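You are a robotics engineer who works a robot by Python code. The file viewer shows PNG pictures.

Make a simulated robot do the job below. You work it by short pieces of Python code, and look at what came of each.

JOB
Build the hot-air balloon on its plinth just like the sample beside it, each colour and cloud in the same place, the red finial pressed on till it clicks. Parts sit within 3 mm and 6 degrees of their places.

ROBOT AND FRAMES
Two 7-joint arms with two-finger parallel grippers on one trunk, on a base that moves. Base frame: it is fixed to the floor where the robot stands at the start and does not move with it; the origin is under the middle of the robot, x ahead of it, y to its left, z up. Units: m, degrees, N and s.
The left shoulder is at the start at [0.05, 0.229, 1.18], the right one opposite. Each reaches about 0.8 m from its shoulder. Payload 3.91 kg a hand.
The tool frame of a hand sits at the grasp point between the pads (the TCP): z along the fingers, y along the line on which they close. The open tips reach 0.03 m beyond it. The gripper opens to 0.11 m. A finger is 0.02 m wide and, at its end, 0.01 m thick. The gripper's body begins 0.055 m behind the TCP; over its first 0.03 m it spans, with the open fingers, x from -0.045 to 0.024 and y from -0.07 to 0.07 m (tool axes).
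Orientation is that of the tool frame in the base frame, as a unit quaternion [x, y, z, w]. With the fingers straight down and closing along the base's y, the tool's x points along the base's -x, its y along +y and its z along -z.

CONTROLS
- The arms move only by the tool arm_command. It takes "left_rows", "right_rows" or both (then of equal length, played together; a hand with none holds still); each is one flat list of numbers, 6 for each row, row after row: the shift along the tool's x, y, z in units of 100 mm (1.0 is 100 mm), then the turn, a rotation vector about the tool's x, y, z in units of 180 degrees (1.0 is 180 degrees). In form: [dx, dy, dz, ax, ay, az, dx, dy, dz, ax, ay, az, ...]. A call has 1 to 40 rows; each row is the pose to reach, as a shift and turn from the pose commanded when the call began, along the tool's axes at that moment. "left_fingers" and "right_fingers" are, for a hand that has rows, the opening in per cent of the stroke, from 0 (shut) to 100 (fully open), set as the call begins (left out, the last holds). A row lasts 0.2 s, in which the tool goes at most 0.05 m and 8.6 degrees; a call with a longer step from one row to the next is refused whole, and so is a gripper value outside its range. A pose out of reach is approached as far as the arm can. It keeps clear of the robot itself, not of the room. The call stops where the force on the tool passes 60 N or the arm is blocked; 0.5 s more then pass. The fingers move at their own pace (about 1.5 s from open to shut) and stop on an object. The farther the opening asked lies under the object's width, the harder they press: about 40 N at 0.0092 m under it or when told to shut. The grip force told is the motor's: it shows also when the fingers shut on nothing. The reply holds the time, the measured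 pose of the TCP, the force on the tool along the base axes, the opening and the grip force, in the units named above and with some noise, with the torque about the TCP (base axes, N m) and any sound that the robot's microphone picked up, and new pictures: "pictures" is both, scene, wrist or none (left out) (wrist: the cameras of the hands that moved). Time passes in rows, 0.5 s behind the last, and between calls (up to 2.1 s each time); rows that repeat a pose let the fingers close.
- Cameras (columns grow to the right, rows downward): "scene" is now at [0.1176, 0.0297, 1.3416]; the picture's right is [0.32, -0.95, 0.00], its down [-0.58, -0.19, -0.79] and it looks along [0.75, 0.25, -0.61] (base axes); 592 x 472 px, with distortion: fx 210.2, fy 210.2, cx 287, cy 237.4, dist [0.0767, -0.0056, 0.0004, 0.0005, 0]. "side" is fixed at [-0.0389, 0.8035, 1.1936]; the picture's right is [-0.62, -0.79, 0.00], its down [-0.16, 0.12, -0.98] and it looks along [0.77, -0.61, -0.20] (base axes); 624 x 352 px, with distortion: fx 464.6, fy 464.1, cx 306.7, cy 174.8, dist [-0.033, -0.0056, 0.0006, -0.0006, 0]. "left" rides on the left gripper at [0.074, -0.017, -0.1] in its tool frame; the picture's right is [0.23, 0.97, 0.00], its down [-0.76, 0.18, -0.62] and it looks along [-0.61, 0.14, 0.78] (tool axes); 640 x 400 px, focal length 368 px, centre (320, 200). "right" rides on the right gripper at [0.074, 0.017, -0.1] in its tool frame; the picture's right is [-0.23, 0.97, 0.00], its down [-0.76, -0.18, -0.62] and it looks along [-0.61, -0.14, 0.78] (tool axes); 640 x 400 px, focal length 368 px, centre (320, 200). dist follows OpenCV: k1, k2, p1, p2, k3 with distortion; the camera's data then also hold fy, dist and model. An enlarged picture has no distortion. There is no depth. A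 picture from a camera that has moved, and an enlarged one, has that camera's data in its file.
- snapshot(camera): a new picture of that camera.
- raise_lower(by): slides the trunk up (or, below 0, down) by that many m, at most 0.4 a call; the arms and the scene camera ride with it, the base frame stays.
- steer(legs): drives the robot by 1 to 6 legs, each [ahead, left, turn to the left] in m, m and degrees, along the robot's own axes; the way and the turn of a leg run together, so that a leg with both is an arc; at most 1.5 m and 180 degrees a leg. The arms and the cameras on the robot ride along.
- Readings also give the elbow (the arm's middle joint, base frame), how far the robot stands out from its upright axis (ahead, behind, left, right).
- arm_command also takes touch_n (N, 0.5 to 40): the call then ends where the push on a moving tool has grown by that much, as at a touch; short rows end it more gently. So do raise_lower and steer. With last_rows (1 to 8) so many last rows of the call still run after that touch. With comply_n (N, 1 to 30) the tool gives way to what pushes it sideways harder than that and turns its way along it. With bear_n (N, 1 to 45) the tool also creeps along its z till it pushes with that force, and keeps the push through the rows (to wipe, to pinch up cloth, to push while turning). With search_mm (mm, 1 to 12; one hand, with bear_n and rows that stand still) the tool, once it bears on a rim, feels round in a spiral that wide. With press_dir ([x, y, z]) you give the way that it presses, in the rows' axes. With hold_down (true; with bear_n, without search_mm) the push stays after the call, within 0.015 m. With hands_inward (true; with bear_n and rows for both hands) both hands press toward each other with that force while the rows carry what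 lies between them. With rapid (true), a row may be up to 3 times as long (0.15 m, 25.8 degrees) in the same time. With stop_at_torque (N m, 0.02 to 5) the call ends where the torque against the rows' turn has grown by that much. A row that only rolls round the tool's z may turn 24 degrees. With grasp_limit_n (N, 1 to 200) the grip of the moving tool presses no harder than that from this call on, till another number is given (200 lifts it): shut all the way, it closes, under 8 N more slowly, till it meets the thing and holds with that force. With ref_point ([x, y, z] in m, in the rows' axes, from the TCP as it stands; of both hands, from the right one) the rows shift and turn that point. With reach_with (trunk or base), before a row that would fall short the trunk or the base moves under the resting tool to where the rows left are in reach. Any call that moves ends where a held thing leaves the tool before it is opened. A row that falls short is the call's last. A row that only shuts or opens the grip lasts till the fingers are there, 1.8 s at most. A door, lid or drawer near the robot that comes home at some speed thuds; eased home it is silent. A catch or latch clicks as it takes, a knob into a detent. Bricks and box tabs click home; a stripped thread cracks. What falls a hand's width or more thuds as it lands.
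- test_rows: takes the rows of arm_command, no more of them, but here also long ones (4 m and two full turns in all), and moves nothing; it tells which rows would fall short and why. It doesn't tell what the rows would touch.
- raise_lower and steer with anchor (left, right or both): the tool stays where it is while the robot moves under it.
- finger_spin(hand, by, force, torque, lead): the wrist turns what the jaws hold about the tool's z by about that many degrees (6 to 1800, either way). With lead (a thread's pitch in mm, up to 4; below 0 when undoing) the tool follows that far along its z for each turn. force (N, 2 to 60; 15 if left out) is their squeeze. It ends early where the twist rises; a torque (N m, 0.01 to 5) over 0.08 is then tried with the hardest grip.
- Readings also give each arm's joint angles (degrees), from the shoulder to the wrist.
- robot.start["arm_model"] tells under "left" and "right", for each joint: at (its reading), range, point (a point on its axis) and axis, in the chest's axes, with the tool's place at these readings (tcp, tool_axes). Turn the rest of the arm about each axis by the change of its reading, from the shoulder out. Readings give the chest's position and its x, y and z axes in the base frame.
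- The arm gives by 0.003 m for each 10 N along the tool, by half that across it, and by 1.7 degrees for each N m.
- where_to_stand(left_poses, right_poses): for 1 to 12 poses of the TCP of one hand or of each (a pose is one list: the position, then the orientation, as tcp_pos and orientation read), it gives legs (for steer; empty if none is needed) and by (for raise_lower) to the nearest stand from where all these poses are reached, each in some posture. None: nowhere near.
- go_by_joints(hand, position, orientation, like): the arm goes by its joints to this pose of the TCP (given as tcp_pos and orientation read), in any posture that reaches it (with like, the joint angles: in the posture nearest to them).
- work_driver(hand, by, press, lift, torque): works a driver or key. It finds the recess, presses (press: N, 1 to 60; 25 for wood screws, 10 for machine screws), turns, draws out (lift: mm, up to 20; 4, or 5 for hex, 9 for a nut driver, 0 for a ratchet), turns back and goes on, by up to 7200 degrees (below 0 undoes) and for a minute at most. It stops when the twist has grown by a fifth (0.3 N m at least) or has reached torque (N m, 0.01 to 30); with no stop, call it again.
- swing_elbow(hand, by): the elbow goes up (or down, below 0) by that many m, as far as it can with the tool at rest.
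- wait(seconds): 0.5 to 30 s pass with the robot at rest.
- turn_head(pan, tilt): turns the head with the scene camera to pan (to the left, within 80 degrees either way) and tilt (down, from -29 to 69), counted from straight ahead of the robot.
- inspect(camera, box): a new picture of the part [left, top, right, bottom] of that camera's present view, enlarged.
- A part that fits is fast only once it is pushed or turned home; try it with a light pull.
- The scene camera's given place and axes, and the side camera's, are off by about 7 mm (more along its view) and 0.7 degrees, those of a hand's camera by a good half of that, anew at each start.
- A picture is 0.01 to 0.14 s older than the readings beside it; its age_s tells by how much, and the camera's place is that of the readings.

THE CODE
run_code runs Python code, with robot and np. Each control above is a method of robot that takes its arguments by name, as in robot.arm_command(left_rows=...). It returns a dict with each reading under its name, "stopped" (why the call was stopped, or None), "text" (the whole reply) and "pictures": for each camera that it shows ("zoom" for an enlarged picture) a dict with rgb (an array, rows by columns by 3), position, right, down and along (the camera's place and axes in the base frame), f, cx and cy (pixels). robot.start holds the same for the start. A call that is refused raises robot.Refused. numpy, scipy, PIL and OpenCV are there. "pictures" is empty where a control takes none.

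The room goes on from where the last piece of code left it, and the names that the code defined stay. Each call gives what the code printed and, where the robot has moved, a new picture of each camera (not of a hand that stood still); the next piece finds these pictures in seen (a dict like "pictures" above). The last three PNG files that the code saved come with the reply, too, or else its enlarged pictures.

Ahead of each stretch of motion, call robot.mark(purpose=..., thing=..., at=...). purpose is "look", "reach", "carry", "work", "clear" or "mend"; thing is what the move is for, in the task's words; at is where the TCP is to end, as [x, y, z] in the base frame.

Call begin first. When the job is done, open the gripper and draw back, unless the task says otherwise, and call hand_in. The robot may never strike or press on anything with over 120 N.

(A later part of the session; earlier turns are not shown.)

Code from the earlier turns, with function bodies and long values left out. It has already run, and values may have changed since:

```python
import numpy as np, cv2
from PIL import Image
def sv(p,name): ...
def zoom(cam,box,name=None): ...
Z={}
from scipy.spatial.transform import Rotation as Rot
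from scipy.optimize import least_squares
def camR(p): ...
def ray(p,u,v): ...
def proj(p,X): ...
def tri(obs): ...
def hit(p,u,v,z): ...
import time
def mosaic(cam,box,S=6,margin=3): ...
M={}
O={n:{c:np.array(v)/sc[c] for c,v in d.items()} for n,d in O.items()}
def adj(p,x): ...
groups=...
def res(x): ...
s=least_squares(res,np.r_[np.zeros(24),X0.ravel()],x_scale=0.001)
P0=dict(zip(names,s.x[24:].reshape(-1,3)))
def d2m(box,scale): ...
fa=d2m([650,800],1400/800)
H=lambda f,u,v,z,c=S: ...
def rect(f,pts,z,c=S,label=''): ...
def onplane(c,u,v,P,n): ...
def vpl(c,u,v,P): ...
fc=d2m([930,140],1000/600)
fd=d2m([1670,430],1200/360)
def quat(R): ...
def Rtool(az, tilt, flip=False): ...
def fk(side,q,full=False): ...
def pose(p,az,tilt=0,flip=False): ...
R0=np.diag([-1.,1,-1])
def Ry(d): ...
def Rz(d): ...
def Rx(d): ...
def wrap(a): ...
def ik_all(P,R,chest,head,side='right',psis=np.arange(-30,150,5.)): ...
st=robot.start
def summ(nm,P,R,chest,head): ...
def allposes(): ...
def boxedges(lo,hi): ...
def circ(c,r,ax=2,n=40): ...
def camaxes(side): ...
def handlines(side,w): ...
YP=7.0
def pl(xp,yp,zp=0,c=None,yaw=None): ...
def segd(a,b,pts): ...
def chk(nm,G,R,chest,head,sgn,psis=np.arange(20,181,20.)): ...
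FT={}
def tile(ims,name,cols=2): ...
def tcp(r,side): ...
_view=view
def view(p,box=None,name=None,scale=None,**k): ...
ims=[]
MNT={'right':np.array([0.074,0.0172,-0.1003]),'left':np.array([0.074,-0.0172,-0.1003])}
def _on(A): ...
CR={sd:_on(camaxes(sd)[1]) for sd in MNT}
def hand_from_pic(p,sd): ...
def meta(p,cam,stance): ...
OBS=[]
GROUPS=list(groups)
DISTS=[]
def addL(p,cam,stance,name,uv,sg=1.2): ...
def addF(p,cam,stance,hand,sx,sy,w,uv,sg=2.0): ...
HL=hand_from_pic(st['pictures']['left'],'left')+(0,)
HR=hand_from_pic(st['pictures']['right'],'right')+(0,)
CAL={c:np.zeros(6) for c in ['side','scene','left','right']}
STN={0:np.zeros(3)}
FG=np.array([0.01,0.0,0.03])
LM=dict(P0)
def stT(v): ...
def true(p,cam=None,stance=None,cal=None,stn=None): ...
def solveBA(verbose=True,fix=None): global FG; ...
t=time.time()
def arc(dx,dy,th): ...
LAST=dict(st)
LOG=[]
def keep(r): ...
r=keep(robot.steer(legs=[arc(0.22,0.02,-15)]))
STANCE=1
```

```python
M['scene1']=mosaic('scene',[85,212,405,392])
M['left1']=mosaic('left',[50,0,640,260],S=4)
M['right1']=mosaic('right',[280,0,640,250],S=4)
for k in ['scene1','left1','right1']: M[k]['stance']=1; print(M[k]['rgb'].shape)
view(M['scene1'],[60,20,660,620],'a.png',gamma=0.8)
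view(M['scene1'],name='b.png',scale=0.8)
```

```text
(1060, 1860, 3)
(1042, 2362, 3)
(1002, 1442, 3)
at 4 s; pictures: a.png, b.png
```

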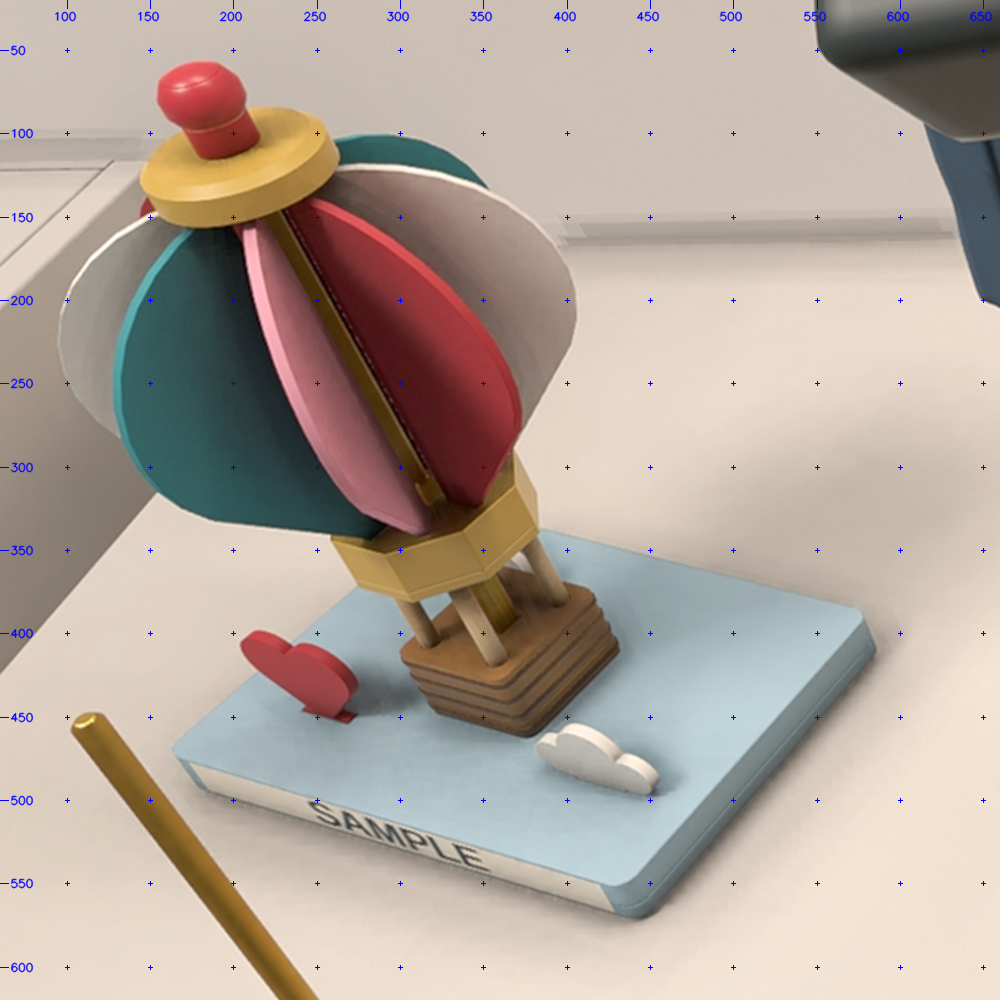

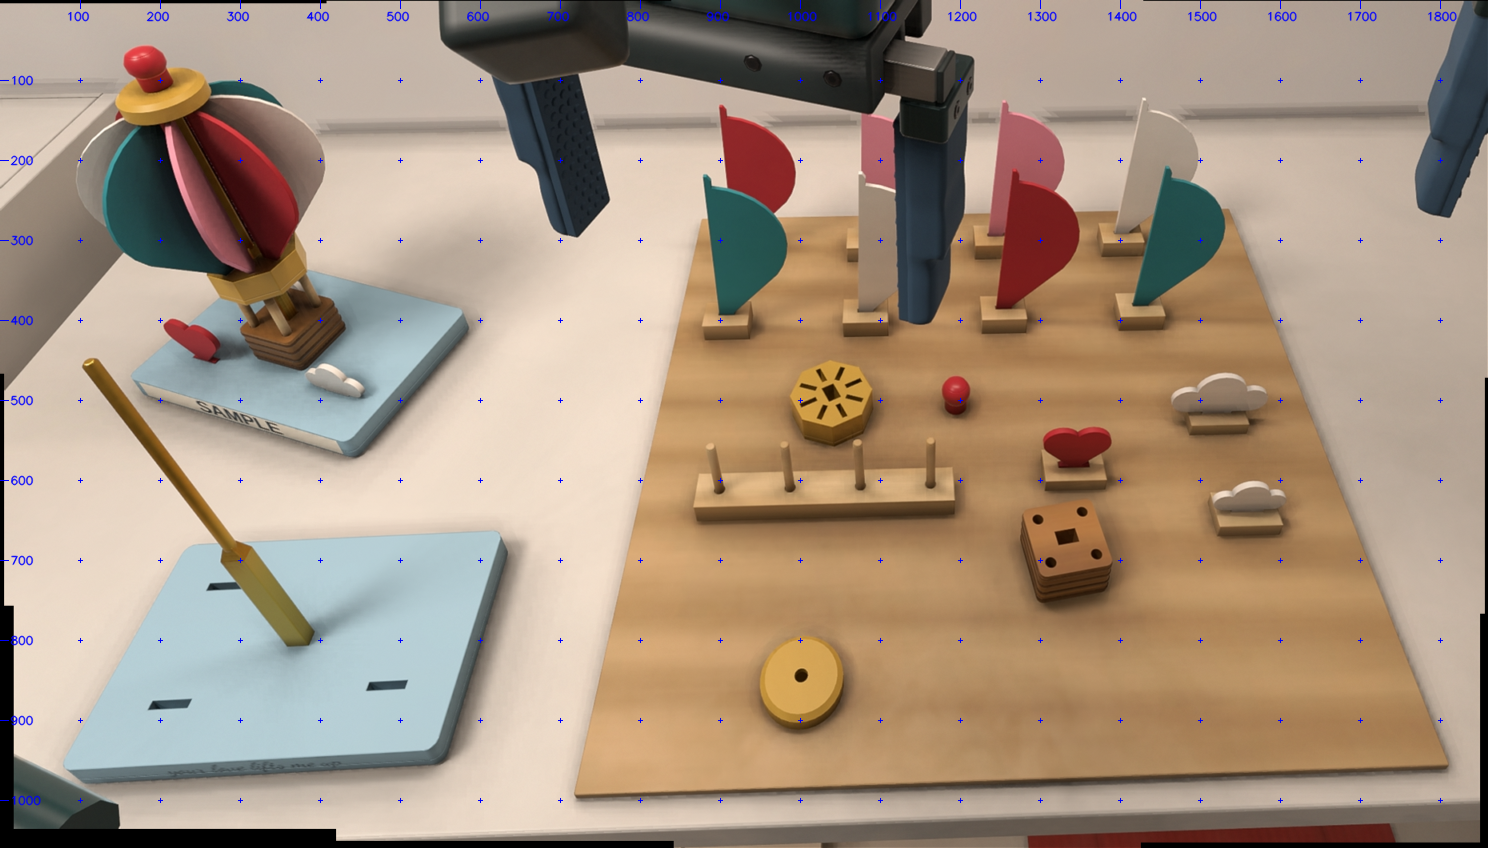

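```python
for k,nm,box in [('left1','a.png',[0,0,2000,1042]),('right1','b.png',None)]:
    c=true(M[k]); view(M[k],box,name=nm,scale=0.8,pts=proj(c,np.array(list(LM.values()))),grid=0)
```

```text
at 4 s; pictures: a.png, b.png
```

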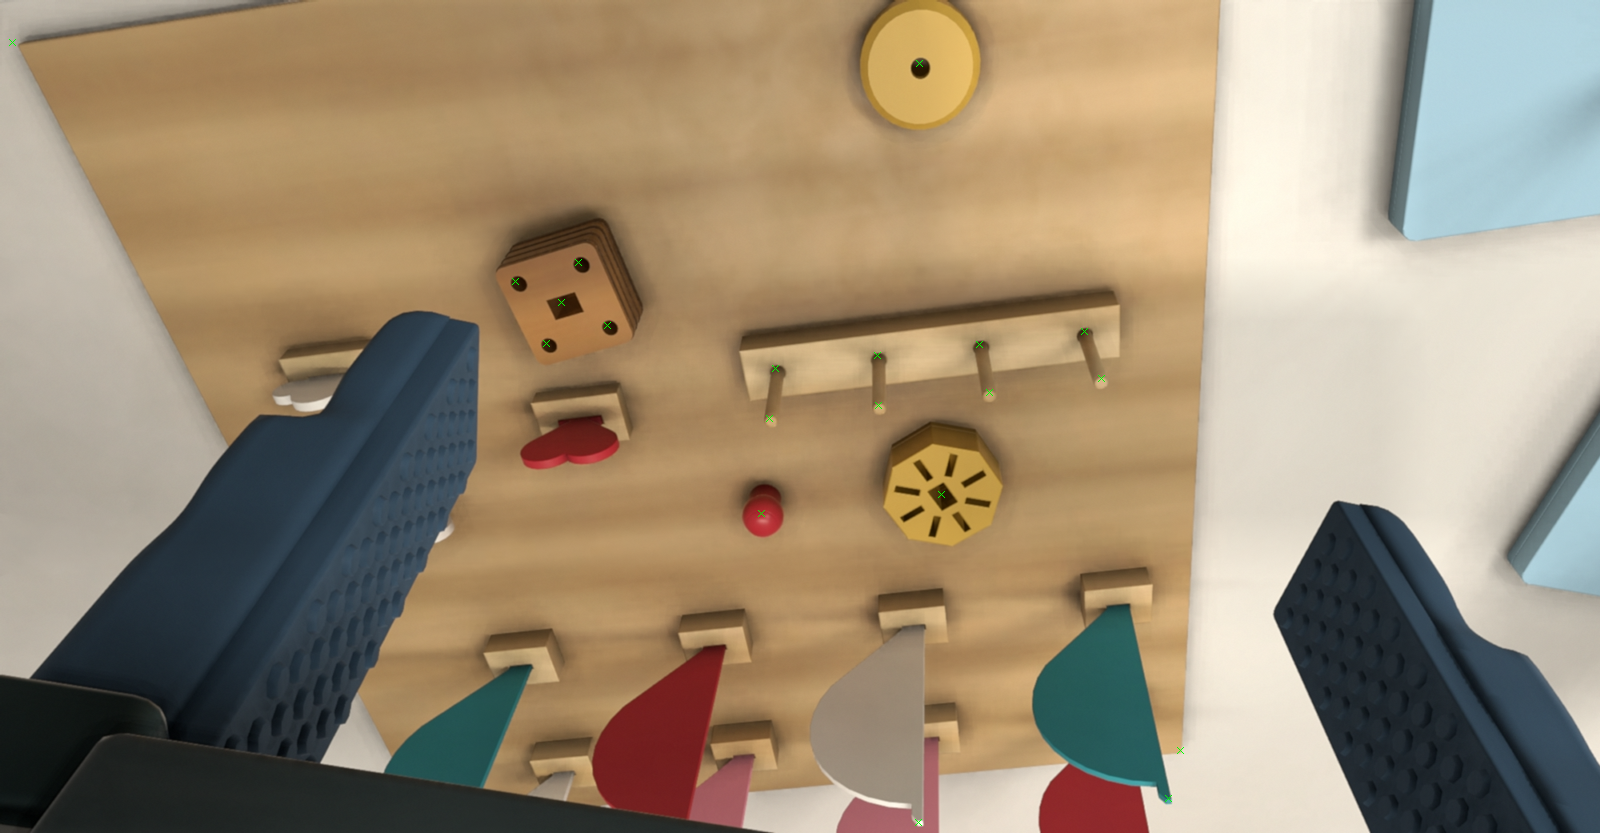

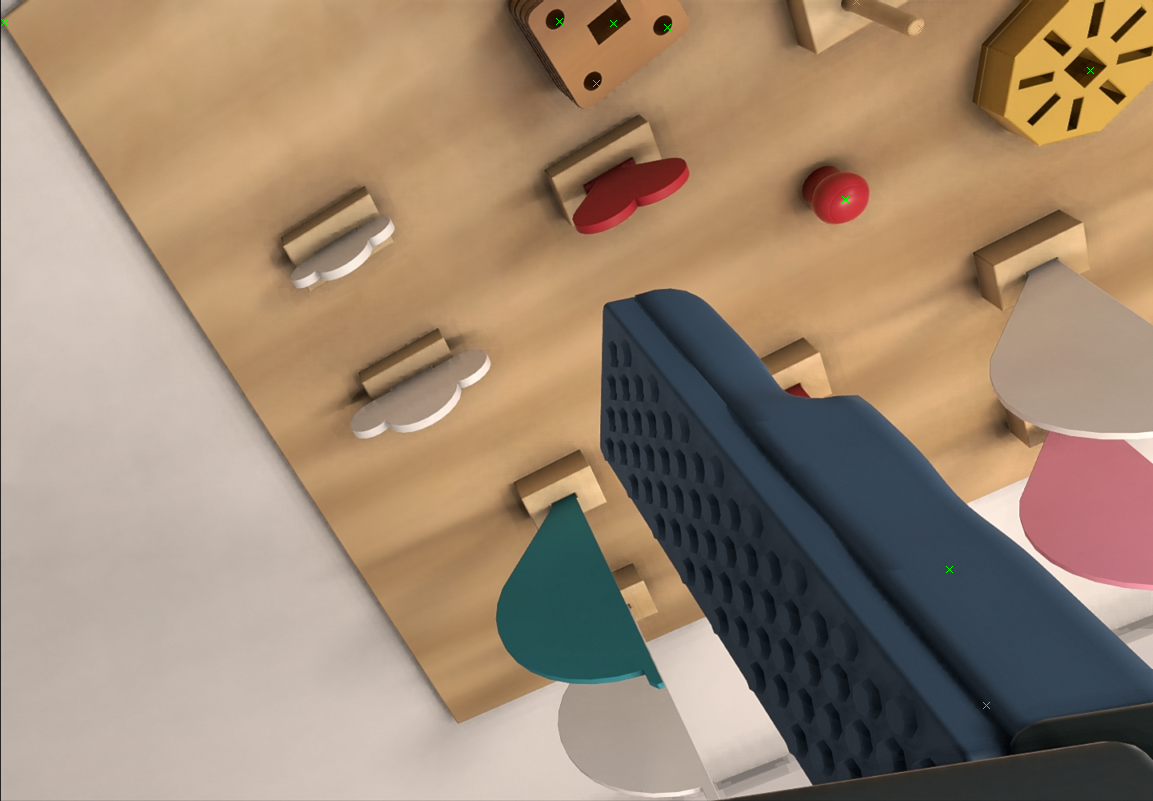

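```python
from scipy import ndimage as ndi
def blob(p,uv,rad,frac=0.62):
    g=np.asarray(p['rgb']).astype(np.float32).mean(2); u,v=int(round(uv[0])),int(round(uv[1]))
    l,t=max(0,u-rad),max(0,v-rad); w=g[t:v+rad+1,l:u+rad+1]
    bg=np.median(np.r_[w[0],w[-1],w[:,0],w[:,-1]]); lo=np.percentile(w,2)
    m=ndi.binary_fill_holes(w<lo+(bg-lo)*frac); lab,n=ndi.label(m); k=lab[v-t,u-l]
    if k==0: return np.array(uv,float)
    yy,xx=np.nonzero(lab==k); return np.array([xx.mean()+l,yy.mean()+t])
holes={'cap':22,'hFL':17,'hFR':17,'hBL':17,'hBR':17}
new={'left1':dict(bFR=(20,45),cap=(920.5,68),bask=(565,306),hFL=(581.5,265),hFR=(519,284),hBL=(610,328),hBR=(549,345.5),fin=(762.5,516),ring=(942,496),p4t=(771,422),p3t=(880,409),p2t=(990,396),p1t=(1101.5,383),bBL=(1183,752)),
'right1':dict(bask=(609.5,22),hFR=(555.5,19),hBL=(663,25.5),hBR=(592.5,81),ring=(1085.5,67.5),fin=(841.5,197),p4t=(916.5,27.5),bBR=(458.5,722)),
'scene1':dict(bFL=(575,795),bFR=(1447,764),bBL=(701,219),bBR=(1228,209),cap=(801,675.5),bask=(1067,536.5),hBL=(1037.5,519.5),hBR=(1082,511.5),hFL=(1050.5,562.5),hFR=(1096.5,554),fin=(956,390),ring=(831,392.5),p1t=(711,447),p2t=(785,445),p3t=(858,443),p4t=(931,441),slR=(387,685.5),slFL=(169.5,705),mtop=(90,362.5))}
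for k,d in new.items():
    for n,uv in d.items():
        uv=np.array(uv)/0.8
        if n in holes:
            b=blob(M[k],uv,holes[n] if k!='scene1' else 12); print(k,n,(b-uv).round(1),end='; '); uv=b
        addL(M[k],k[:-1],1,n,uv)
addL(M['side0'],'side',0,'slFL',fa(575.5,499.5)); addL(M['side0'],'side',0,'mtop',fc(199,50))
GROUPS[0]=['bFL','bFR','bBL','bBR']; GROUPS[4]=['slR','slBL','slFL']
print(); solveBA()
for n in ['bFL','bask','slR','slBL','slFL','mtop','gB4','p1b','p4b']: print(n,LM[n])
view(M['scene1'],[1260,440,1640,700],'a.png',scale=3)
view(M['right1'],[330,120,900,580],'b.png',scale=2)
```

```text
left1 cap [-0.7 -0.2]; left1 hFL [-0.3 -0.6]; left1 hFR [-0.5 -0.8]; left1 hBL [-0.4 -0.6]; left1 hBR [-0.2 -0.5]; right1 hFR [-1.2 -0.2]; right1 hBL [-1.  -0.8]; right1 hBR [-0.3 -0.5]; scene1 cap [-0.4 -0.5]; scene1 hBL [-0.  -0.7]; scene1 hBR [-0.5 -0.2]; scene1 hFL [-0.2 -0.6]; scene1 hFR [-0.5 -0.3]; 
cost 73.5 of 188 worst [(('left', 'bFL'), np.float64(2.2)), (('scene', 'bFR'), np.float64(-1.4)), (('right', 'bFL'), np.float64(-1.1))] finger [ 9.734   0.5672 29.9849]
side [ 3.46  2.14 -0.79] [ 0.18  0.3  -0.34] +- [1.64 1.08 2.52] [0.07 0.09 0.06]
scene [-0.96  4.07 -1.71] [ 0.18  0.35 -0.02] +- [0.97 0.84 0.79] [0.09 0.11 0.06]
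left [-4.84 -0.63 -5.02] [ 0.16 -0.51  0.22] +- [0.34 0.49 0.8 ] [0.1  0.1  0.07]
right [-1.9  -1.09  2.17] [-0.12  0.12 -0.14] +- [0.34 0.47 0.79] [0.1  0.11 0.07]
stances {0: array([ 0.09,  0.31, -0.  ]), 1: array([0., 0., 0.])} pose noise 0.00027 0.052
bFL [0.534  0.2121 0.8234]
bask [ 0.6759 -0.0462  0.855 ]
slR [0.5747 0.3275 0.8384]
slBL [0.6235 0.4496 0.8383]
slFL [0.5579 0.4395 0.8384]
mtop [0.5966 0.3885 1.0782]
gB4 [ 0.9597 -0.1068  0.9767]
p1b [0.7028 0.1726 0.841 ]
p4b [0.7149 0.038  0.8411]
at 4 s; pictures: a.png, b.png
```

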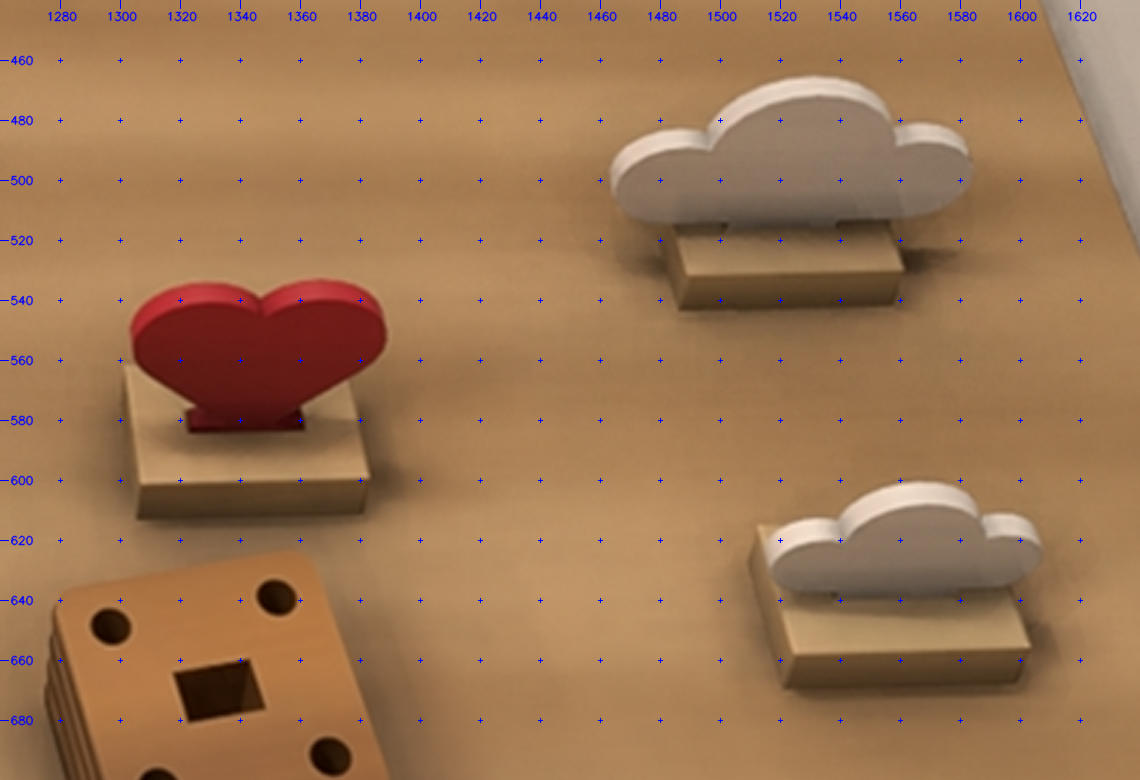

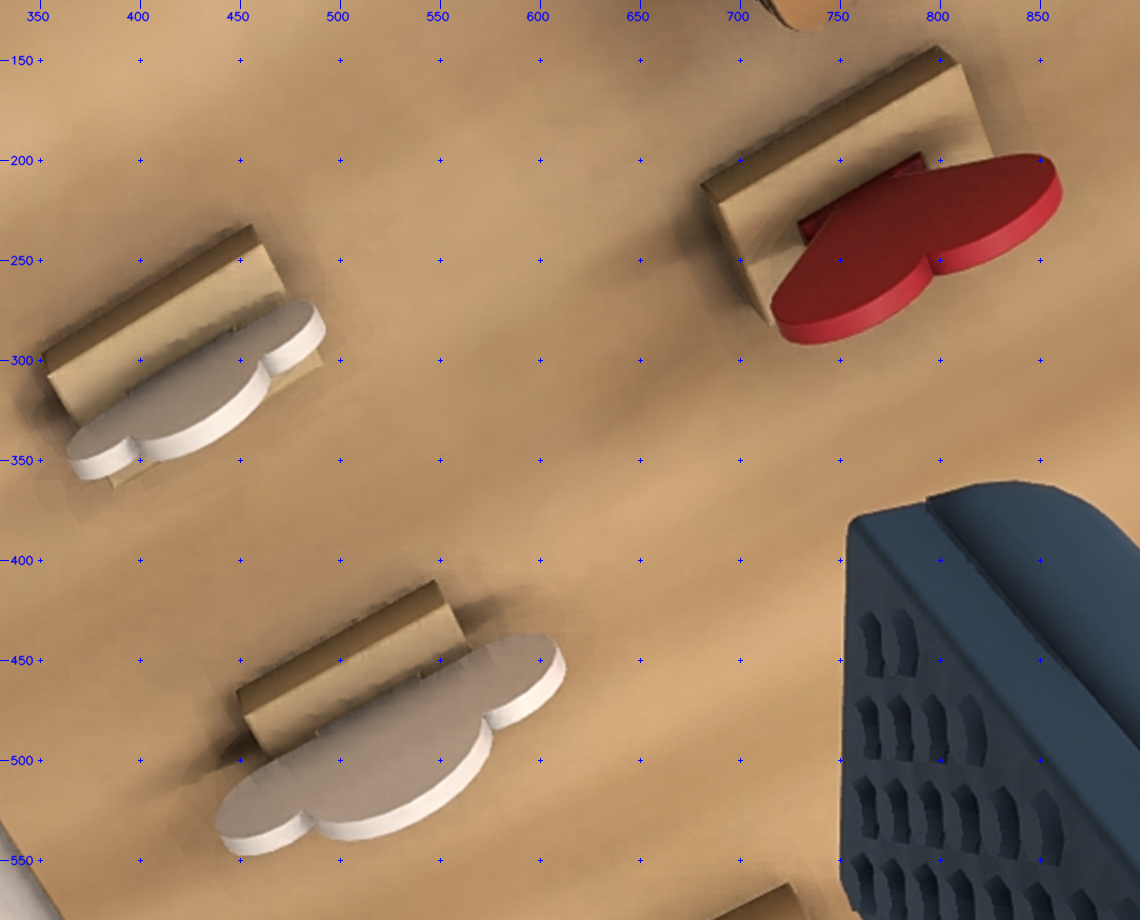

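```python
g1=d2m([1260,440],3); g2=d2m([330,120],2)
for n,obs in dict(HhFL=[('scene1',g1(138,485)),('right1',g2(961,65)),('side0',fd(237,626))],HhFR=[('scene1',g1(370,478)),('right1',g2(719,206))],HhBL=[('scene1',g1(124,367)),('side0',fd(89,586))],
  HbFL=[('scene1',g1(685,275)),('right1',g2(445,602)),('side0',fd(484,401))],HbFR=[('scene1',g1(905,269)),('right1',g2(244,718)),('side0',fd(656,345))],
  HsFL=[('scene1',g1(793,653)),('right1',g2(263,244)),('side0',fd(952,519))],HsFR=[('scene1',g1(1031,646)),('right1',g2(48,377)),('side0',fd(1121,459))],HsBL=[('scene1',g1(759,526)),('right1',g2(323,365)),('side0',fd(797,481))]).items():
    for k,uv in obs: addL(M[k],k[:-1],int(k[-1]),n,uv,0.9)
GROUPS.append(['HhFL','HhFR','HhBL','HbFL','HbFR','HsFL','HsFR','HsBL'])
for k in ['side0','scene0','left0','right0']: M[k]['stance']=0
solveBA()
e=LM['bFR']-LM['bFL']+LM['bBR']-LM['bBL']; YB=np.degrees(np.arctan2(e[1],e[0]))+90; print('board yaw',YB)
RB=Rz(YB); B0=LM['bFL'].copy()
for n in sorted(LM): print(n,((LM[n]-B0)@RB*1e3).round(1),end='; ')
print()
HC={k:(LM['H%sFL'%k]+LM['H%sFR'%k])/2+RB[:,0]*0.012 for k in 'hbs'}; print(HC)
S=true(M['side0'])
for k,pts in dict(h=[(283,326),(250,305),(215,316),(185,360),(172,420),(183,470),(255,568),(300,545),(375,400),(385,340),(370,290),(335,275),(305,290),(214,588),(322,557),(214,580)],b=[(372,330),(385,250),(415,215),(441,218),(465,135),(525,92),(570,110),(591,175),(625,161),(650,190),(656,235),(640,295),(600,324),(555,343),(468,367),(410,374)],s=[(880,440),(893,383),(929,370),(950,305),(985,277),(1015,290),(1030,335),(1055,326),(1074,375),(1060,420),(1016,455),(931,481),(905,482)]).items():
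    Q=np.array([onplane(S,*fd(*q),HC[k]-RB[:,0]*0.002,RB[:,0]) for q in pts]); print(k,[tuple(v) for v in ((Q-HC[k])@RB*1e3)[:,1:].round(1).tolist()])
```

```text
cost 80.0 of 216 worst [(('left', 'bFL'), np.float64(2.2)), (('scene', 'bFR'), np.float64(-1.3)), (('side', (1, -1, 0.11)), np.float64(-1.2))] finger [ 9.7355  0.5756 29.9887]
side [ 3.38  1.83 -0.68] [ 0.17  0.3  -0.33] +- [1.53 1.04 2.49] [0.06 0.08 0.06]
scene [-0.91  4.03 -1.7 ] [ 0.18  0.34 -0.01] +- [0.96 0.83 0.78] [0.09 0.11 0.05]
left [-4.87 -0.64 -5.03] [ 0.15 -0.5   0.22] +- [0.34 0.48 0.79] [0.1  0.1  0.07]
right [-1.95 -1.09  2.14] [-0.12  0.13 -0.14] +- [0.33 0.47 0.78] [0.1  0.11 0.06]
stances {0: array([ 0.12,  0.41, -0.01]), 1: array([0., 0., 0.])} pose noise 0.00026 0.053
board yaw 5.307867360731791
HbFL [ 207.1 -370.4   12.4]; HbFR [ 207.5 -410.5   12.4]; HhBL [ 191.2 -264.9   12.3]; HhFL [ 167.8 -265.1   12.3]; HhFR [ 167.6 -305.2   12.4]; HsBL [ 156.3 -370.5   12.4]; HsFL [ 132.4 -370.2   12.4]; HsFR [ 132.5 -410.3   12.4]; bBL [439.   -0.6  -0. ]; bBR [ 439.2 -459.9   -0. ]; bFL [0. 0. 0.]; bFR [  -0.1 -460.    -0.1]; bask [ 117.4 -270.2   31.6]; cap [  50.3 -114.7   13.7]; fin [ 236.7 -210.1   18.5]; gB1 [393.9 -42.  153.2]; gB2 [ 393.5 -147.   153.1]; gB3 [ 393.9 -251.9  153.2]; gB4 [ 394.3 -356.9  153.3]; gF1 [314.1 -42.1 153.2]; gF2 [ 315.3 -147.3  153.3]; gF3 [ 314.4 -252.4  153.2]; gF4 [ 313.9 -357.2  153.2]; hBL [ 129.  -254.3   31.6]; hBR [ 133.4 -282.    31.6]; hFL [ 101.5 -258.6   31.6]; hFR [ 105.7 -286.3   31.6]; mtop [ 78.6 169.8 254.9]; p1b [164.5 -55.   17.6]; p1t [164.9 -55.   63. ]; p2b [ 164.5 -100.3   17.6]; p2t [164.9 -99.9  63. ]; p3b [ 163.9 -145.    17.7]; p3t [ 164.8 -144.9   63. ]; p4b [ 164.  -190.    17.7]; p4t [ 164.7 -190.    63. ]; ring [ 233.5 -123.6   23.9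]; slBL [111.2 228.1  15. ]; slFL [ 44.9 224.2  15.1]; slR [ 51.3 111.1  15.1]; 
{'h': array([ 0.7393, -0.0552,  0.8358]), 'b': array([ 0.7885, -0.1563,  0.8358]), 's': array([ 0.7139, -0.1631,  0.8358])}
h [(-0.2, 33.1), (6.8, 37.2), (13.9, 37.1), (19.8, 32.5), (22.0, 25.1), (19.3, 18.0), (3.7, 1.8), (-5.6, 2.9), (-20.3, 19.4), (-22.0, 27.1), (-18.3, 34.4), (-10.8, 37.9), (-4.6, 37.0), (12.1, 0.9), (-10.4, 0.3), (12.1, 2.0)]
b [(32.5, 10.3), (30.3, 21.2), (23.8, 24.9), (17.8, 23.4), (13.1, 34.3), (-0.4, 38.1), (-11.1, 33.6), (-16.8, 23.3), (-24.8, 23.9), (-31.1, 18.6), (-33.1, 11.6), (-29.9, 3.5), (-20.6, 1.0), (-10.0, 0.3), (10.1, 0.8), (23.4, 2.3)]
s [(22.1, 9.1), (19.8, 16.4), (11.5, 16.5), (7.3, 24.6), (-0.6, 27.0), (-8.0, 23.8), (-12.2, 16.8), (-18.2, 16.9), (-23.5, 9.0), (-20.7, 3.3), (-10.4, 0.5), (9.6, 0.9), (15.8, 2.1)]
at 4 s; pictures: none, as the robot has not moved
```

```python
for sd in ['left','right']:
    for p in [st['pictures'][sd],seen[sd],M[sd+'1']]:
        P,R=hand_from_pic(p,sd); print(sd,P,Rot.from_matrix(R@R0.T).as_euler('ZYX',degrees=True))
def RR(yaw,pitch=0,roll=0): return Rz(yaw)@Ry(-pitch)@Rx(roll)@R0
def six(P,R,near=None):
    a,b,c=Rot.from_matrix(R@R0.T).as_euler('ZYX',degrees=True)
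    if near is not None: a=near+wrap(a-near)
    return np.r_[P,a,-b,c]
def at(G,yaw,pitch=0,roll=0,tz=0.0,tx=0.0,ty=0.0):
    R=RR(yaw,pitch,roll); return np.r_[np.array(G)-R@np.array([tx,ty,tz]),yaw,pitch,roll]
YAW={'left':-15.,'right':-15.}
def now(sd):
    p=robot.snapshot(camera=sd)['pictures'][sd]; v=six(*hand_from_pic(p,sd),near=YAW[sd]); YAW[sd]=v[3]; return v
def path(keys,vmax=0.04,wmax=7.0,blend=0.06,nmin=3,ramp=3.0):
    K=np.array(keys,float); Wt=np.array([1,1,1]+[vmax/wmax]*3)
    ln=lambda d:max(np.linalg.norm(d[:3]),np.linalg.norm((d*Wt)[3:]))
    pts=[K[0]]; bl=np.broadcast_to(blend,max(len(K)-2,0)) if len(K)>2 else []
    for i in range(1,len(K)-1):
        la,lb=ln(K[i]-K[i-1]),ln(K[i+1]-K[i])
        a=K[i]+(K[i-1]-K[i])*min(0.5 if i>1 else 0.75,bl[i-1]/la); b=K[i]+(K[i+1]-K[i])*min(0.5 if i<len(K)-2 else 0.75,bl[i-1]/lb)
        pts+=[(1-t)**2*a+2*t*(1-t)*K[i]+t*t*b for t in np.linspace(0,1,15)]
    pts=np.array(pts+[K[-1]]); sl=np.r_[0,np.cumsum([ln(d) for d in np.diff(pts,axis=0)])]; L=sl[-1]
    n=max(nmin,int(np.ceil(np.sqrt(4*L/vmax*ramp) if L<vmax*ramp else L/vmax+ramp)))
    tm=np.linspace(0,n,n*20+1); rp=min(ramp,n/2); v=np.minimum(1,np.minimum(tm,n-tm)/rp); v=0.5-0.5*np.cos(np.pi*v); u=np.r_[0,np.cumsum((v[1:]+v[:-1])/2)]; u=u/u[-1]*L
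    return np.array([[np.interp(x,sl,pts[:,j]) for j in range(6)] for x in u[20::20]])
def rows_of(v0,T):
    Rc=RR(*v0[3:]); out=[]; prev=np.zeros(3)
    for v in T:
        rv=Rot.from_matrix(Rc.T@RR(*v[3:])).as_rotvec(); n=np.linalg.norm(rv)
        if n>1e-6:
            alt=rv*(1-2*np.pi/n)
            if np.linalg.norm(alt-prev)<np.linalg.norm(rv-prev): rv=alt
        prev=rv; out+=list(Rc.T@(v[:3]-v0[:3])/0.1)+list(rv/np.pi)
    return [round(float(x),6) for x in out]
def handboxes(sd,w):
    g=1 if sd=='right' else -1; I=np.eye(3); o=np.zeros(3); B=[]
    for sg in (1,-1):
        for n,t,z0,z1 in [('tip',0.011,0,0.03),('finger',0.016,-0.075,0)]:
            y=sorted([sg*w/2,sg*(w/2+t)]); B.append((n,I,o,[-0.0105,y[0],z0],[0.0105,y[1],z1]))
    B+=[('rail',I,o,[-0.024,-0.054,-0.078],[0.024,0.054,-0.055]),('motor',I,o,[-0.045,-0.054,-0.103],[0.024,0.054,-0.075]),('flange',I,o,[-0.036,-0.036,-0.15],[0.036,0.036,-0.103]),
        ('cam',CR[sd],MNT[sd],[-0.016,-0.016,-0.033],[0.016,0.016,0.002]),('bracket',I,o,[0.03,min(0,g*0.03),-0.145],[0.09,max(0,g*0.03),-0.1]),('wrist',I,o,[-0.055,-0.055,-0.24],[0.055,0.055,-0.145])]
    return B
def boxpts(c,half,yaw=0,step=0.004):
    g=[np.linspace(-h,h,max(2,int(2*h/step)+1)) for h in half]; X=np.array(np.meshgrid(*g)).reshape(3,-1).T
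    X=X[(np.abs(np.abs(X)-half)<1e-9).any(1)]; return X@Rz(yaw).T+c
def bd(x,y,z): return B0+RB@np.array([x,y,z])*1e-3
mc=np.r_[LM['mtop'][:2],0]; ZP=LM['slR'][2]; mc[2]=ZP
e=(LM['slFL']-LM['slR']); print('slots rel mast',[((LM[n]-mc)@Rz(YP)*1e3).round(1) for n in ['slFL','slBL','slR']])
def balloon(c): return np.vstack([circ([c[0],c[1],ZP+z],r,n=48) for z,r in [(0.095,0.028),(0.115,0.042),(0.135,0.056),(0.155,0.064),(0.175,0.064),(0.195,0.055),(0.21,0.038),(0.23,0.023),(0.257,0.01)]])
OBST={'mast':np.vstack([boxpts(pl(0,0,0.046),[0.004,0.006,0.046],YP)]+[circ(pl(0,0,z),0.003,n=8) for z in np.arange(0.09,0.2401,0.003)]),
 'plinth':boxpts(pl(0,0,-0.009),[0.062,0.1,0.009],YP,0.008),'board':boxpts(bd(220,-230,-2),[0.22,0.23,0.002],YB,0.01),'sample':balloon([0.7997,0.511]),
 'basket':boxpts(LM['bask']-[0,0,0.016],[0.0215,0.0215,0.016],14.2),'ring':boxpts(LM['ring']-[0,0,0.012],[0.026,0.026,0.012],33),'cap':boxpts(LM['cap']-[0,0,0.007],[0.022,0.022,0.007]),'fin':boxpts(LM['fin']-[0,0,0.004],[0.01,0.01,0.014]),
 'rack':boxpts(bd(164.5,-122.5,9),[0.011,0.081,0.009],YB),
 'heart':boxpts(HC['h']+[0,0,0.019],[0.002,0.022,0.019],YB),'big':boxpts(HC['b']+[0,0,0.019],[0.002,0.033,0.019],YB),'small':boxpts(HC['s']+[0,0,0.0135],[0.002,0.023,0.0135],YB)}
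for k in 'hbs': OBST['holder'+k]=boxpts(HC[k]-[0,0,0.006],[0.012,0.02,0.006],YB)
for i in range(1,5): OBST['post%d'%i]=boxpts(LM['p%dt'%i]-[0,0,0.023],[0.003,0.003,0.023])
for g in 'BF':
    for i in range(1,5): OBST['g%s%d'%(g,i)]=boxpts(LM['g%s%d'%(g,i)]+RB@np.array([0,-0.022,-0.07]),[0.0015,0.028,0.07],YB,0.006)
def clear(sd,T,w,skip=(),n=4,held=None):
    res={}
    for v in np.atleast_2d(T):
        R=RR(*v[3:]); bx=handboxes(sd,w)+([('held',np.eye(3),np.zeros(3))+tuple(held)] if held else [])
        for k,X in OBST.items():
            if k in skip: continue
            Y=(X-v[:3])@R
            if np.linalg.norm(Y,axis=1).min()>0.35: continue
            for nm,Rb,ob,lo,hi in bx:
                Yb=(Y-ob)@Rb; d=np.linalg.norm(np.maximum(np.maximum(lo-Yb,Yb-hi),0),axis=1).min()
                if d<res.get(k,(9,))[0]: res[k]=(d,nm)
    return ['%s-%s %.0f'%(k,v[1],v[0]*1e3) for k,v in sorted(res.items(),key=lambda kv:kv[1][0])[:n]]
def test(sd,v0,T): 
    r=robot.test_rows(**{sd+'_rows':rows_of(v0,T)}); return r['text']
gH=at(HC['h']+RB@np.array([0,0.008,0.026]),90+YB,-30,tz=0.02)
gB=at(HC['b']+RB@np.array([0,0.006,0.025]),90+YB,-30,tz=0.02)
pH=at(LM['slFL']+Rz(YP)@np.array([0,0.008,0.026]),90+YP,-30,tz=0.02)
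pB=at(LM['slBL']+Rz(YP)@np.array([0,0.006,0.025]),90+YP,-30,tz=0.02)
up=lambda v,h:v+np.array([0,0,h,0,0,0])
for n,v,sk in [('gH',gH,'heart'),('gB',gB,'big'),('pH',pH,''),('pB',pB,'')]: print(n,v,clear('left',[up(v,h) for h in np.arange(0,0.25,0.01)],0.02,skip=[sk]))
v0=now('left'); print(v0)
T=path([v0,up(gH,0.12),up(gH,0.035)],blend=0.1); print(len(T),clear('left',T,0.11)); print(test('left',v0,T))
T2=path([v0,up(gH,0.12),gH,up(pH,0.3)-[0,0.1,0,0,0,0],pH],vmax=0.08,wmax=14,blend=0.01); print(len(T2),test('left',v0,T2))
```

```text
left [0.3147 0.1579 1.139 ] [-0.0116 -0.0146 -0.1007]
left [0.5679 0.0902 1.2187] [-14.9821   0.0682  -0.0031]
left [0.5679 0.0902 1.2187] [-14.9821   0.0682  -0.0031]
right [ 0.4016 -0.1097  1.1508] [0. 0. 0.]
right [ 0.5812 -0.1917  1.2297] [-14.8379   0.0681   0.0174]
right [ 0.5812 -0.1917  1.2297] [-14.8379   0.0681   0.0174]
slots rel mast [array([-32.1,  55.4,   0.1]), array([34.2, 57.4, -0. ]), array([-29.1, -57.8,   0. ])]
gH [  0.7376  -0.0373   0.8791  95.3079 -30.       0.    ] ['holderh-tip 12', 'basket-tip 17', 'board-tip 25', 'post4-motor 35']
gB [  0.787   -0.1404   0.8781  95.3079 -30.       0.    ] ['holderb-tip 11', 'board-tip 23', 'gF3-wrist 39', 'gF4-rail 39']
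pH [  0.5558   0.4574   0.8818  97.     -30.       0.    ] ['plinth-tip 12', 'mast-cam 37', 'sample-motor 131', 'board-tip 221']
pB [  0.6216   0.4655   0.8807  97.     -30.       0.    ] ['plinth-tip 11', 'mast-tip 44', 'sample-motor 64', 'board-tip 222']
[  0.5679   0.0902   1.2187 -14.9821  -0.0682  -0.0031]
21 ['basket-tip 28', 'heart-tip 54', 'board-tip 60', 'fin-tip 61']
every row is in reach
24 every row is in reach
at 4 s; pictures: scene, side
```

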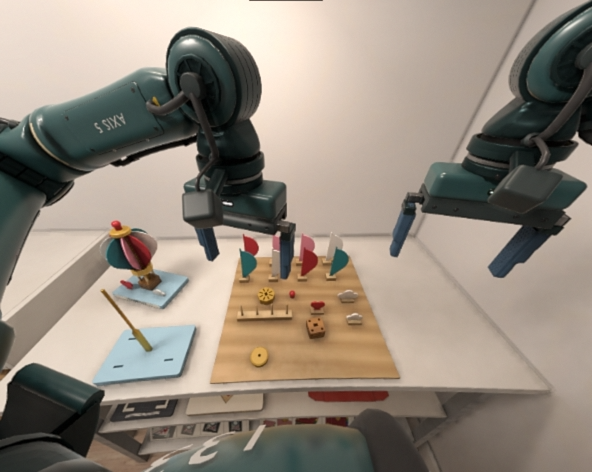

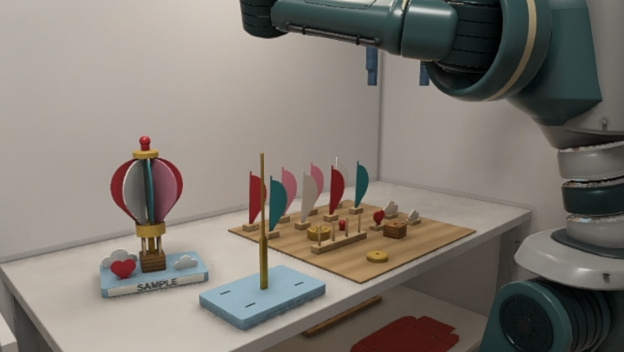

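```python
CH=np.array([0.2215,0.0185,1.259]); HD=-15.0
mastpts=np.array([[mc[0],mc[1],z] for z in np.linspace(0.84,1.078,25)])
def elb(nm,v,sd='left',sgn=1,psis=np.arange(0,181,15.),ch=None,hd=None):
    ch=CH if ch is None else ch; hd=HD if hd is None else hd
    sh=ch+Rz(hd)@np.array([0.05,0.229*(1 if sd=='left' else -1),0]); print(nm)
    for a in ik_all(v[:3],RR(*v[3:]),ch,hd,sd,psis):
        if a['q'][5]*sgn>0 and a['q'][1]<120: print('   ',int(a['psi']),a['q'].round(0).astype(int),'mg %.0f'%a['mg'],'el',a['el'].round(3),'fore %.3f upper %.3f'%(segd(a['el'],a['w'],mastpts),segd(a['el'],sh,mastpts)))
elb('now',v0,psis=np.arange(85,100,5.)); elb('mid',T[10]); elb('mid2',T[14]); elb('gH',gH); elb('gB',gB); elb('pH',pH); elb('pB',pB)
Z['el']=zoom('side',[220,0,520,110],'a.png')
```

```text
now
    85 [104  47 -73 126 -65 106 -96] mg 9 el [0.595 0.376 1.318] fore 0.241 upper 0.238
    90 [110  48 -80 126 -64 102 -98] mg 13 el [0.586 0.382 1.339] fore 0.261 upper 0.255
    95 [ 116   48  -87  126  -62   98 -100] mg 17 el [0.576 0.387 1.359] fore 0.281 upper 0.272
mid
    60 [ 64  34 -53 103 -92 105 -53] mg 10 el [0.607 0.317 1.154] fore 0.105 upper 0.105
    75 [ 77  39 -70 103 -83  93 -54] mg 22 el [0.614 0.339 1.209] fore 0.141 upper 0.141
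    90 [ 92  41 -90 103 -74  82 -56] mg 33 el [0.615 0.347 1.267] fore 0.195 upper 0.195
    105 [ 107   40 -109  103  -64   70  -60] mg 38 el [0.61  0.341 1.326] fore 0.253 upper 0.248
    120 [ 120   34 -126  103  -52   60  -67] mg 21 el [0.599 0.321 1.381] fore 0.306 upper 0.293
    135 [ 129   26 -141  103  -37   52  -78] mg 6 el [0.583 0.289 1.428] fore 0.348 upper 0.328
mid2
    30 [  42   17  -27   97 -121  110  -45] mg 5 el [0.557 0.249 1.05 ] fore 0.145 upper 0.145
    45 [  49   26  -40   97 -110  100  -40] mg 15 el [0.578 0.289 1.084] fore 0.101 upper 0.101
    60 [  58   34  -54   97 -100   89  -37] mg 26 el [0.595 0.319 1.128] fore 0.086 upper 0.086
    75 [ 70  39 -72  97 -90  77 -36] mg 38 el [0.609 0.337 1.18 ] fore 0.115 upper 0.115
    90 [ 85  40 -91  97 -80  66 -37] mg 47 el [0.617 0.341 1.236] fore 0.166 upper 0.166
    105 [  99   38 -110   97  -69   55  -40] mg 37 el [0.619 0.332 1.291] fore 0.222 upper 0.220
    120 [ 111   33 -127   97  -55   45  -47] mg 20 el [0.616 0.31  1.343] fore 0.274 upper 0.268
    135 [ 120   25 -142   97  -35   37  -60] mg 5 el [0.607 0.277 1.387] fore 0.315 upper 0.307
gH
    0 [  23   -3   -7   83 -154   90  -58] mg 10 el [0.458 0.172 0.982] fore 0.253 upper 0.257
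    15 [  25    6  -19   83 -143   85  -49] mg 21 el [0.479 0.215 0.987] fore 0.209 upper 0.209
    30 [  29   15  -31   83 -133   78  -42] mg 31 el [0.504 0.254 1.004] fore 0.163 upper 0.163
    45 [  36   23  -45   83 -124   70  -35] mg 40 el [0.532 0.284 1.031] fore 0.123 upper 0.123
    60 [  44   29  -60   83 -115   62  -30] mg 49 el [0.559 0.304 1.065] fore 0.092 upper 0.092
    75 [  55   33  -77   83 -106   52  -26] mg 56 el [0.585 0.314 1.105] fore 0.080 upper 0.080
    90 [ 66  33 -94  83 -96  42 -23] mg 53 el [0.607 0.311 1.149] fore 0.105 upper 0.105
    105 [  77   31 -112   83  -85   32  -23] mg 35 el [0.624 0.297 1.192] fore 0.148 upper 0.148
    120 [  87   26 -128   83  -70   23  -28] mg 19 el [0.635 0.272 1.232] fore 0.197 upper 0.197
    135 [  94   19 -142   83  -42   14  -46] mg 5 el [0.639 0.238 1.266] fore 0.242 upper 0.241
gB
    0 [  41  -11  -12   51 -156   76  -56] mg 8 el [0.521 0.11  1.045] fore 0.288 upper 0.279
    15 [  44   -5  -25   51 -144   73  -50] mg 18 el [0.538 0.134 1.048] fore 0.261 upper 0.256
    30 [  47    0  -39   51 -132   68  -45] mg 23 el [0.555 0.155 1.058] fore 0.237 upper 0.235
    45 [  51    5  -53   51 -120   63  -41] mg 28 el [0.573 0.172 1.075] fore 0.218 upper 0.217
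    60 [  57    8  -67   51 -108   57  -38] mg 31 el [0.59  0.183 1.097] fore 0.207 upper 0.206
    75 [ 63  10 -82  51 -96  50 -36] mg 33 el [0.605 0.187 1.122] fore 0.207 upper 0.206
    90 [ 69  10 -96  51 -82  44 -36] mg 33 el [0.616 0.184 1.149] fore 0.217 upper 0.216
    105 [  76    8 -111   51  -66   38  -39] mg 31 el [0.624 0.175 1.176] fore 0.236 upper 0.234
    120 [  81    5 -125   51  -48   32  -45] mg 22 el [0.627 0.16  1.201] fore 0.261 upper 0.255
    135 [  86    1 -139   51  -25   28  -55] mg 8 el [0.625 0.14  1.223] fore 0.289 upper 0.277
pH
    45 [ -25   30   51   94 -111  106 -101] mg 9 el [0.277 0.417 1.019] fore 0.169 upper 0.305
    60 [ -35   38   46   94 -101   95  -98] mg 20 el [0.26  0.453 1.057] fore 0.171 upper 0.315
    75 [-45  45  42  94 -91  84 -97] mg 21 el [0.256 0.485 1.102] fore 0.171 upper 0.322
    90 [-56  54  40  94 -81  73 -98] mg 10 el [0.265 0.51  1.149] fore 0.171 upper 0.326
    105 [ 111  118 -139   94  -69   62 -101] mg 8 el [0.285 0.528 1.197] fore 0.171 upper 0.326
    120 [  92  110 -133   94  -56   52 -107] mg 14 el [0.316 0.537 1.242] fore 0.171 upper 0.324
    135 [  61  104 -113   94  -39   44 -117] mg 34 el [0.355 0.536 1.28 ] fore 0.171 upper 0.318
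    150 [  14  103  -78   94  -18   38 -132] mg 40 el [0.4   0.525 1.309] fore 0.171 upper 0.309
    165 [ 157   72  128   94    7   37 -150] mg 13 el [0.448 0.505 1.328] fore 0.170 upper 0.296
    165 [ -23  108  -52   94    7   37 -150] mg 22 el [0.448 0.505 1.328] fore 0.170 upper 0.296
    180 [ 135   65  138   94   30   41 -167] mg 5 el [0.496 0.478 1.334] fore 0.163 upper 0.278
    180 [ -45  115  -42   94   30   41 -167] mg 5 el [0.496 0.478 1.334] fore 0.163 upper 0.278
pB
    30 [  -7   32   48   82 -123  111 -105] mg 4 el [0.356 0.403 1.005] fore 0.139 upper 0.241
    45 [ -16   39   41   82 -111  102 -100] mg 13 el [0.335 0.438 1.031] fore 0.151 upper 0.263
    60 [-24  47  36  82 -99  92 -97] mg 23 el [0.324 0.47  1.066] fore 0.159 upper 0.275
    75 [-32  55  31  82 -88  82 -97] mg 33 el [0.322 0.497 1.106] fore 0.165 upper 0.283
    90 [-42  63  27  82 -77  72 -98] mg 24 el [0.331 0.517 1.149] fore 0.167 upper 0.289
    105 [ -53   72   26   82  -64   63 -102] mg 13 el [0.35  0.53  1.193] fore 0.169 upper 0.291
    120 [ 106   99 -144   82  -49   55 -108] mg 3 el [0.377 0.533 1.233] fore 0.169 upper 0.290
    135 [  27   95  -77   82  -32   48 -118] mg 52 el [0.41  0.527 1.267] fore 0.167 upper 0.286
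    150 [ -31  101  -31   82  -12   44 -131] mg 35 el [0.448 0.512 1.294] fore 0.164 upper 0.278
    165 [ -48  110  -26   82    9   44 -145] mg 18 el [0.487 0.489 1.311] fore 0.158 upper 0.267
    180 [ -59  119  -28   82   30   47 -158] mg 7 el [0.526 0.46  1.316] fore 0.150 upper 0.253
at 4 s; pictures: a.png
```

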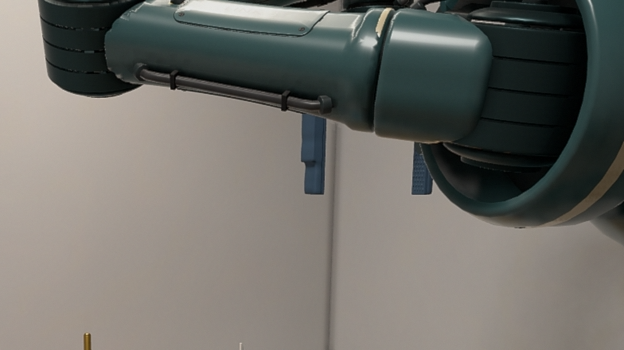

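```python
def worst(T,sd='left',sgn=1,lo=45):
    sh=CH+Rz(HD)@np.array([0.05,0.229*(1 if sd=='left' else -1),0]); out=[]
    for v in T:
        d=[min(segd(a['el'],a['w'],mastpts),segd(a['el'],sh,mastpts)) for a in ik_all(v[:3],RR(*v[3:]),CH,HD,sd,np.arange(lo,130,8.)) if a['q'][5]*sgn>0]
        out.append(int(min(d)*1e3) if d else -1)
    return out
HIST=[]
def go(sd,T,v0=None,w=None,quiet=False,**k):
    v0=now(sd) if v0 is None else v0
    a={sd+'_rows':rows_of(v0,T)}
    if w is not None: a[sd+'_fingers']=float(np.clip(w/0.11*100,0,100))
    r=keep(robot.arm_command(**a,**k)); YAW[sd]=T[-1][3]; v=now(sd); d=v-T[-1]
    HIST.append((sd,np.array(T[-1]),v,np.array(r[sd+'_tcp_pos'])))
    if not quiet: print('t %.1f rows %d stop %s | at'%(r['clock'],len(T),r['stopped']),v.round(4),'err',(d[:3]*1e3).round(1),d[3:].round(2),'rd',((np.array(r[sd+'_tcp_pos'])-T[-1][:3])*1e3).round(1),'| F',r[sd+'_ft_force'],'M',r[sd+'_moment'],'w',r[sd+'_grip_width'],r[sd+'_finger_force'],'| q',np.round(r[sd+'_joint angles']).astype(int),'el',np.round(r[sd+'_elbow'],3),'chest z',r['chest position'][2])
    ex=[l for l in r['text'].split('\n') if not any(l.startswith(x) for x in ('clock','left_','right_','trunk','robot x','stands','chest','head'))]
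    if ex: print('  >>',ex)
    return r
v0=now('left'); T=path([v0,up(gB,0.2),up(gB,0.03)],blend=0.12); print(worst(T),clear('left',T,0.03))
robot.mark(purpose='reach',thing='big cloud',at=[float(x) for x in gB[:3]])
if min(worst(T))>90: r=go('left',T,v0,w=0.022)
```

```text
[209, 208, 205, 204, 203, 181, 183, 184, 174, 177, 177, 180, 184, 188, 191, 195, 197, 195, 192, 192, 194, 197, 197] ['big-tip 13', 'gF4-rail 39', 'gF3-motor 40', 'holderb-tip 41']
t 8.4 rows 23 stop None | at [  0.7875  -0.1388   0.9082  95.5805 -29.9886  -0.1394] err [0.5 1.6 0.1] [ 0.27  0.01 -0.14] rd [-0.9  2.   0.7] | F [-0.3, -0.1, 0.1] M [-0.01, 0.01, 0.0] w 0.0215 0.0 | q [ 70  12 -90  56 -88  48 -31] el [0.62  0.197 1.155] chest z 1.2586
  >> ["left joints allow a turn about the tool's z of: [140.0, -200.0]"]
at 8 s; pictures: scene, left, side
```

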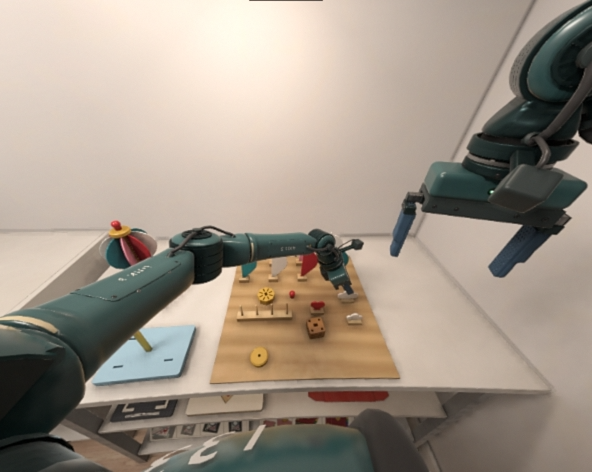

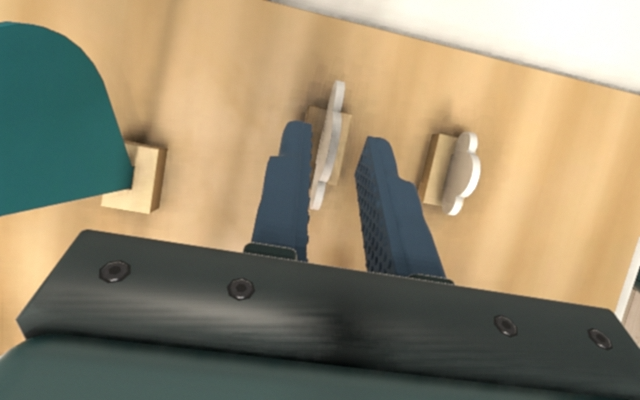

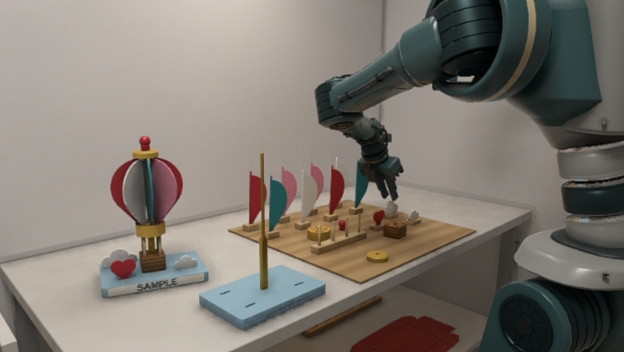

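```python
def fingerlines(v,w,z0=0.0):
    R=RR(*v[3:]); return [np.array([[-FG[0],sg*(w/2+FG[1]),z0],[-FG[0],sg*(w/2+FG[1]),FG[2]],[FG[0],sg*(w/2+FG[1]),FG[2]],[FG[0],sg*(w/2+FG[1]),z0]])@R.T+v[:3] for sg in (1,-1)]
def rectl(c,hx,hy,yaw): return np.array([[-hx,-hy,0],[hx,-hy,0],[hx,hy,0],[-hx,hy,0],[-hx,-hy,0]])@Rz(yaw).T+c
HC={'h':bd(179.6,-285.1,12.4),'b':bd(219.3,-390.4,12.4),'s':bd(144.4,-390.4,12.4)}
v=now('left'); m=mosaic('left',[270,65,490,230],S=5); m['stance']=1; M['l_big']=m; c=true(m)
L=fingerlines(v,0.0215)+[rectl(HC[k],0.012,0.02,YB) for k in 'bs']
view(m,name='a.png',scale=1.2,lines=[proj(c,l) for l in L],gamma=0.8,grid=100)
```

```text
at 8 s; pictures: a.png
```

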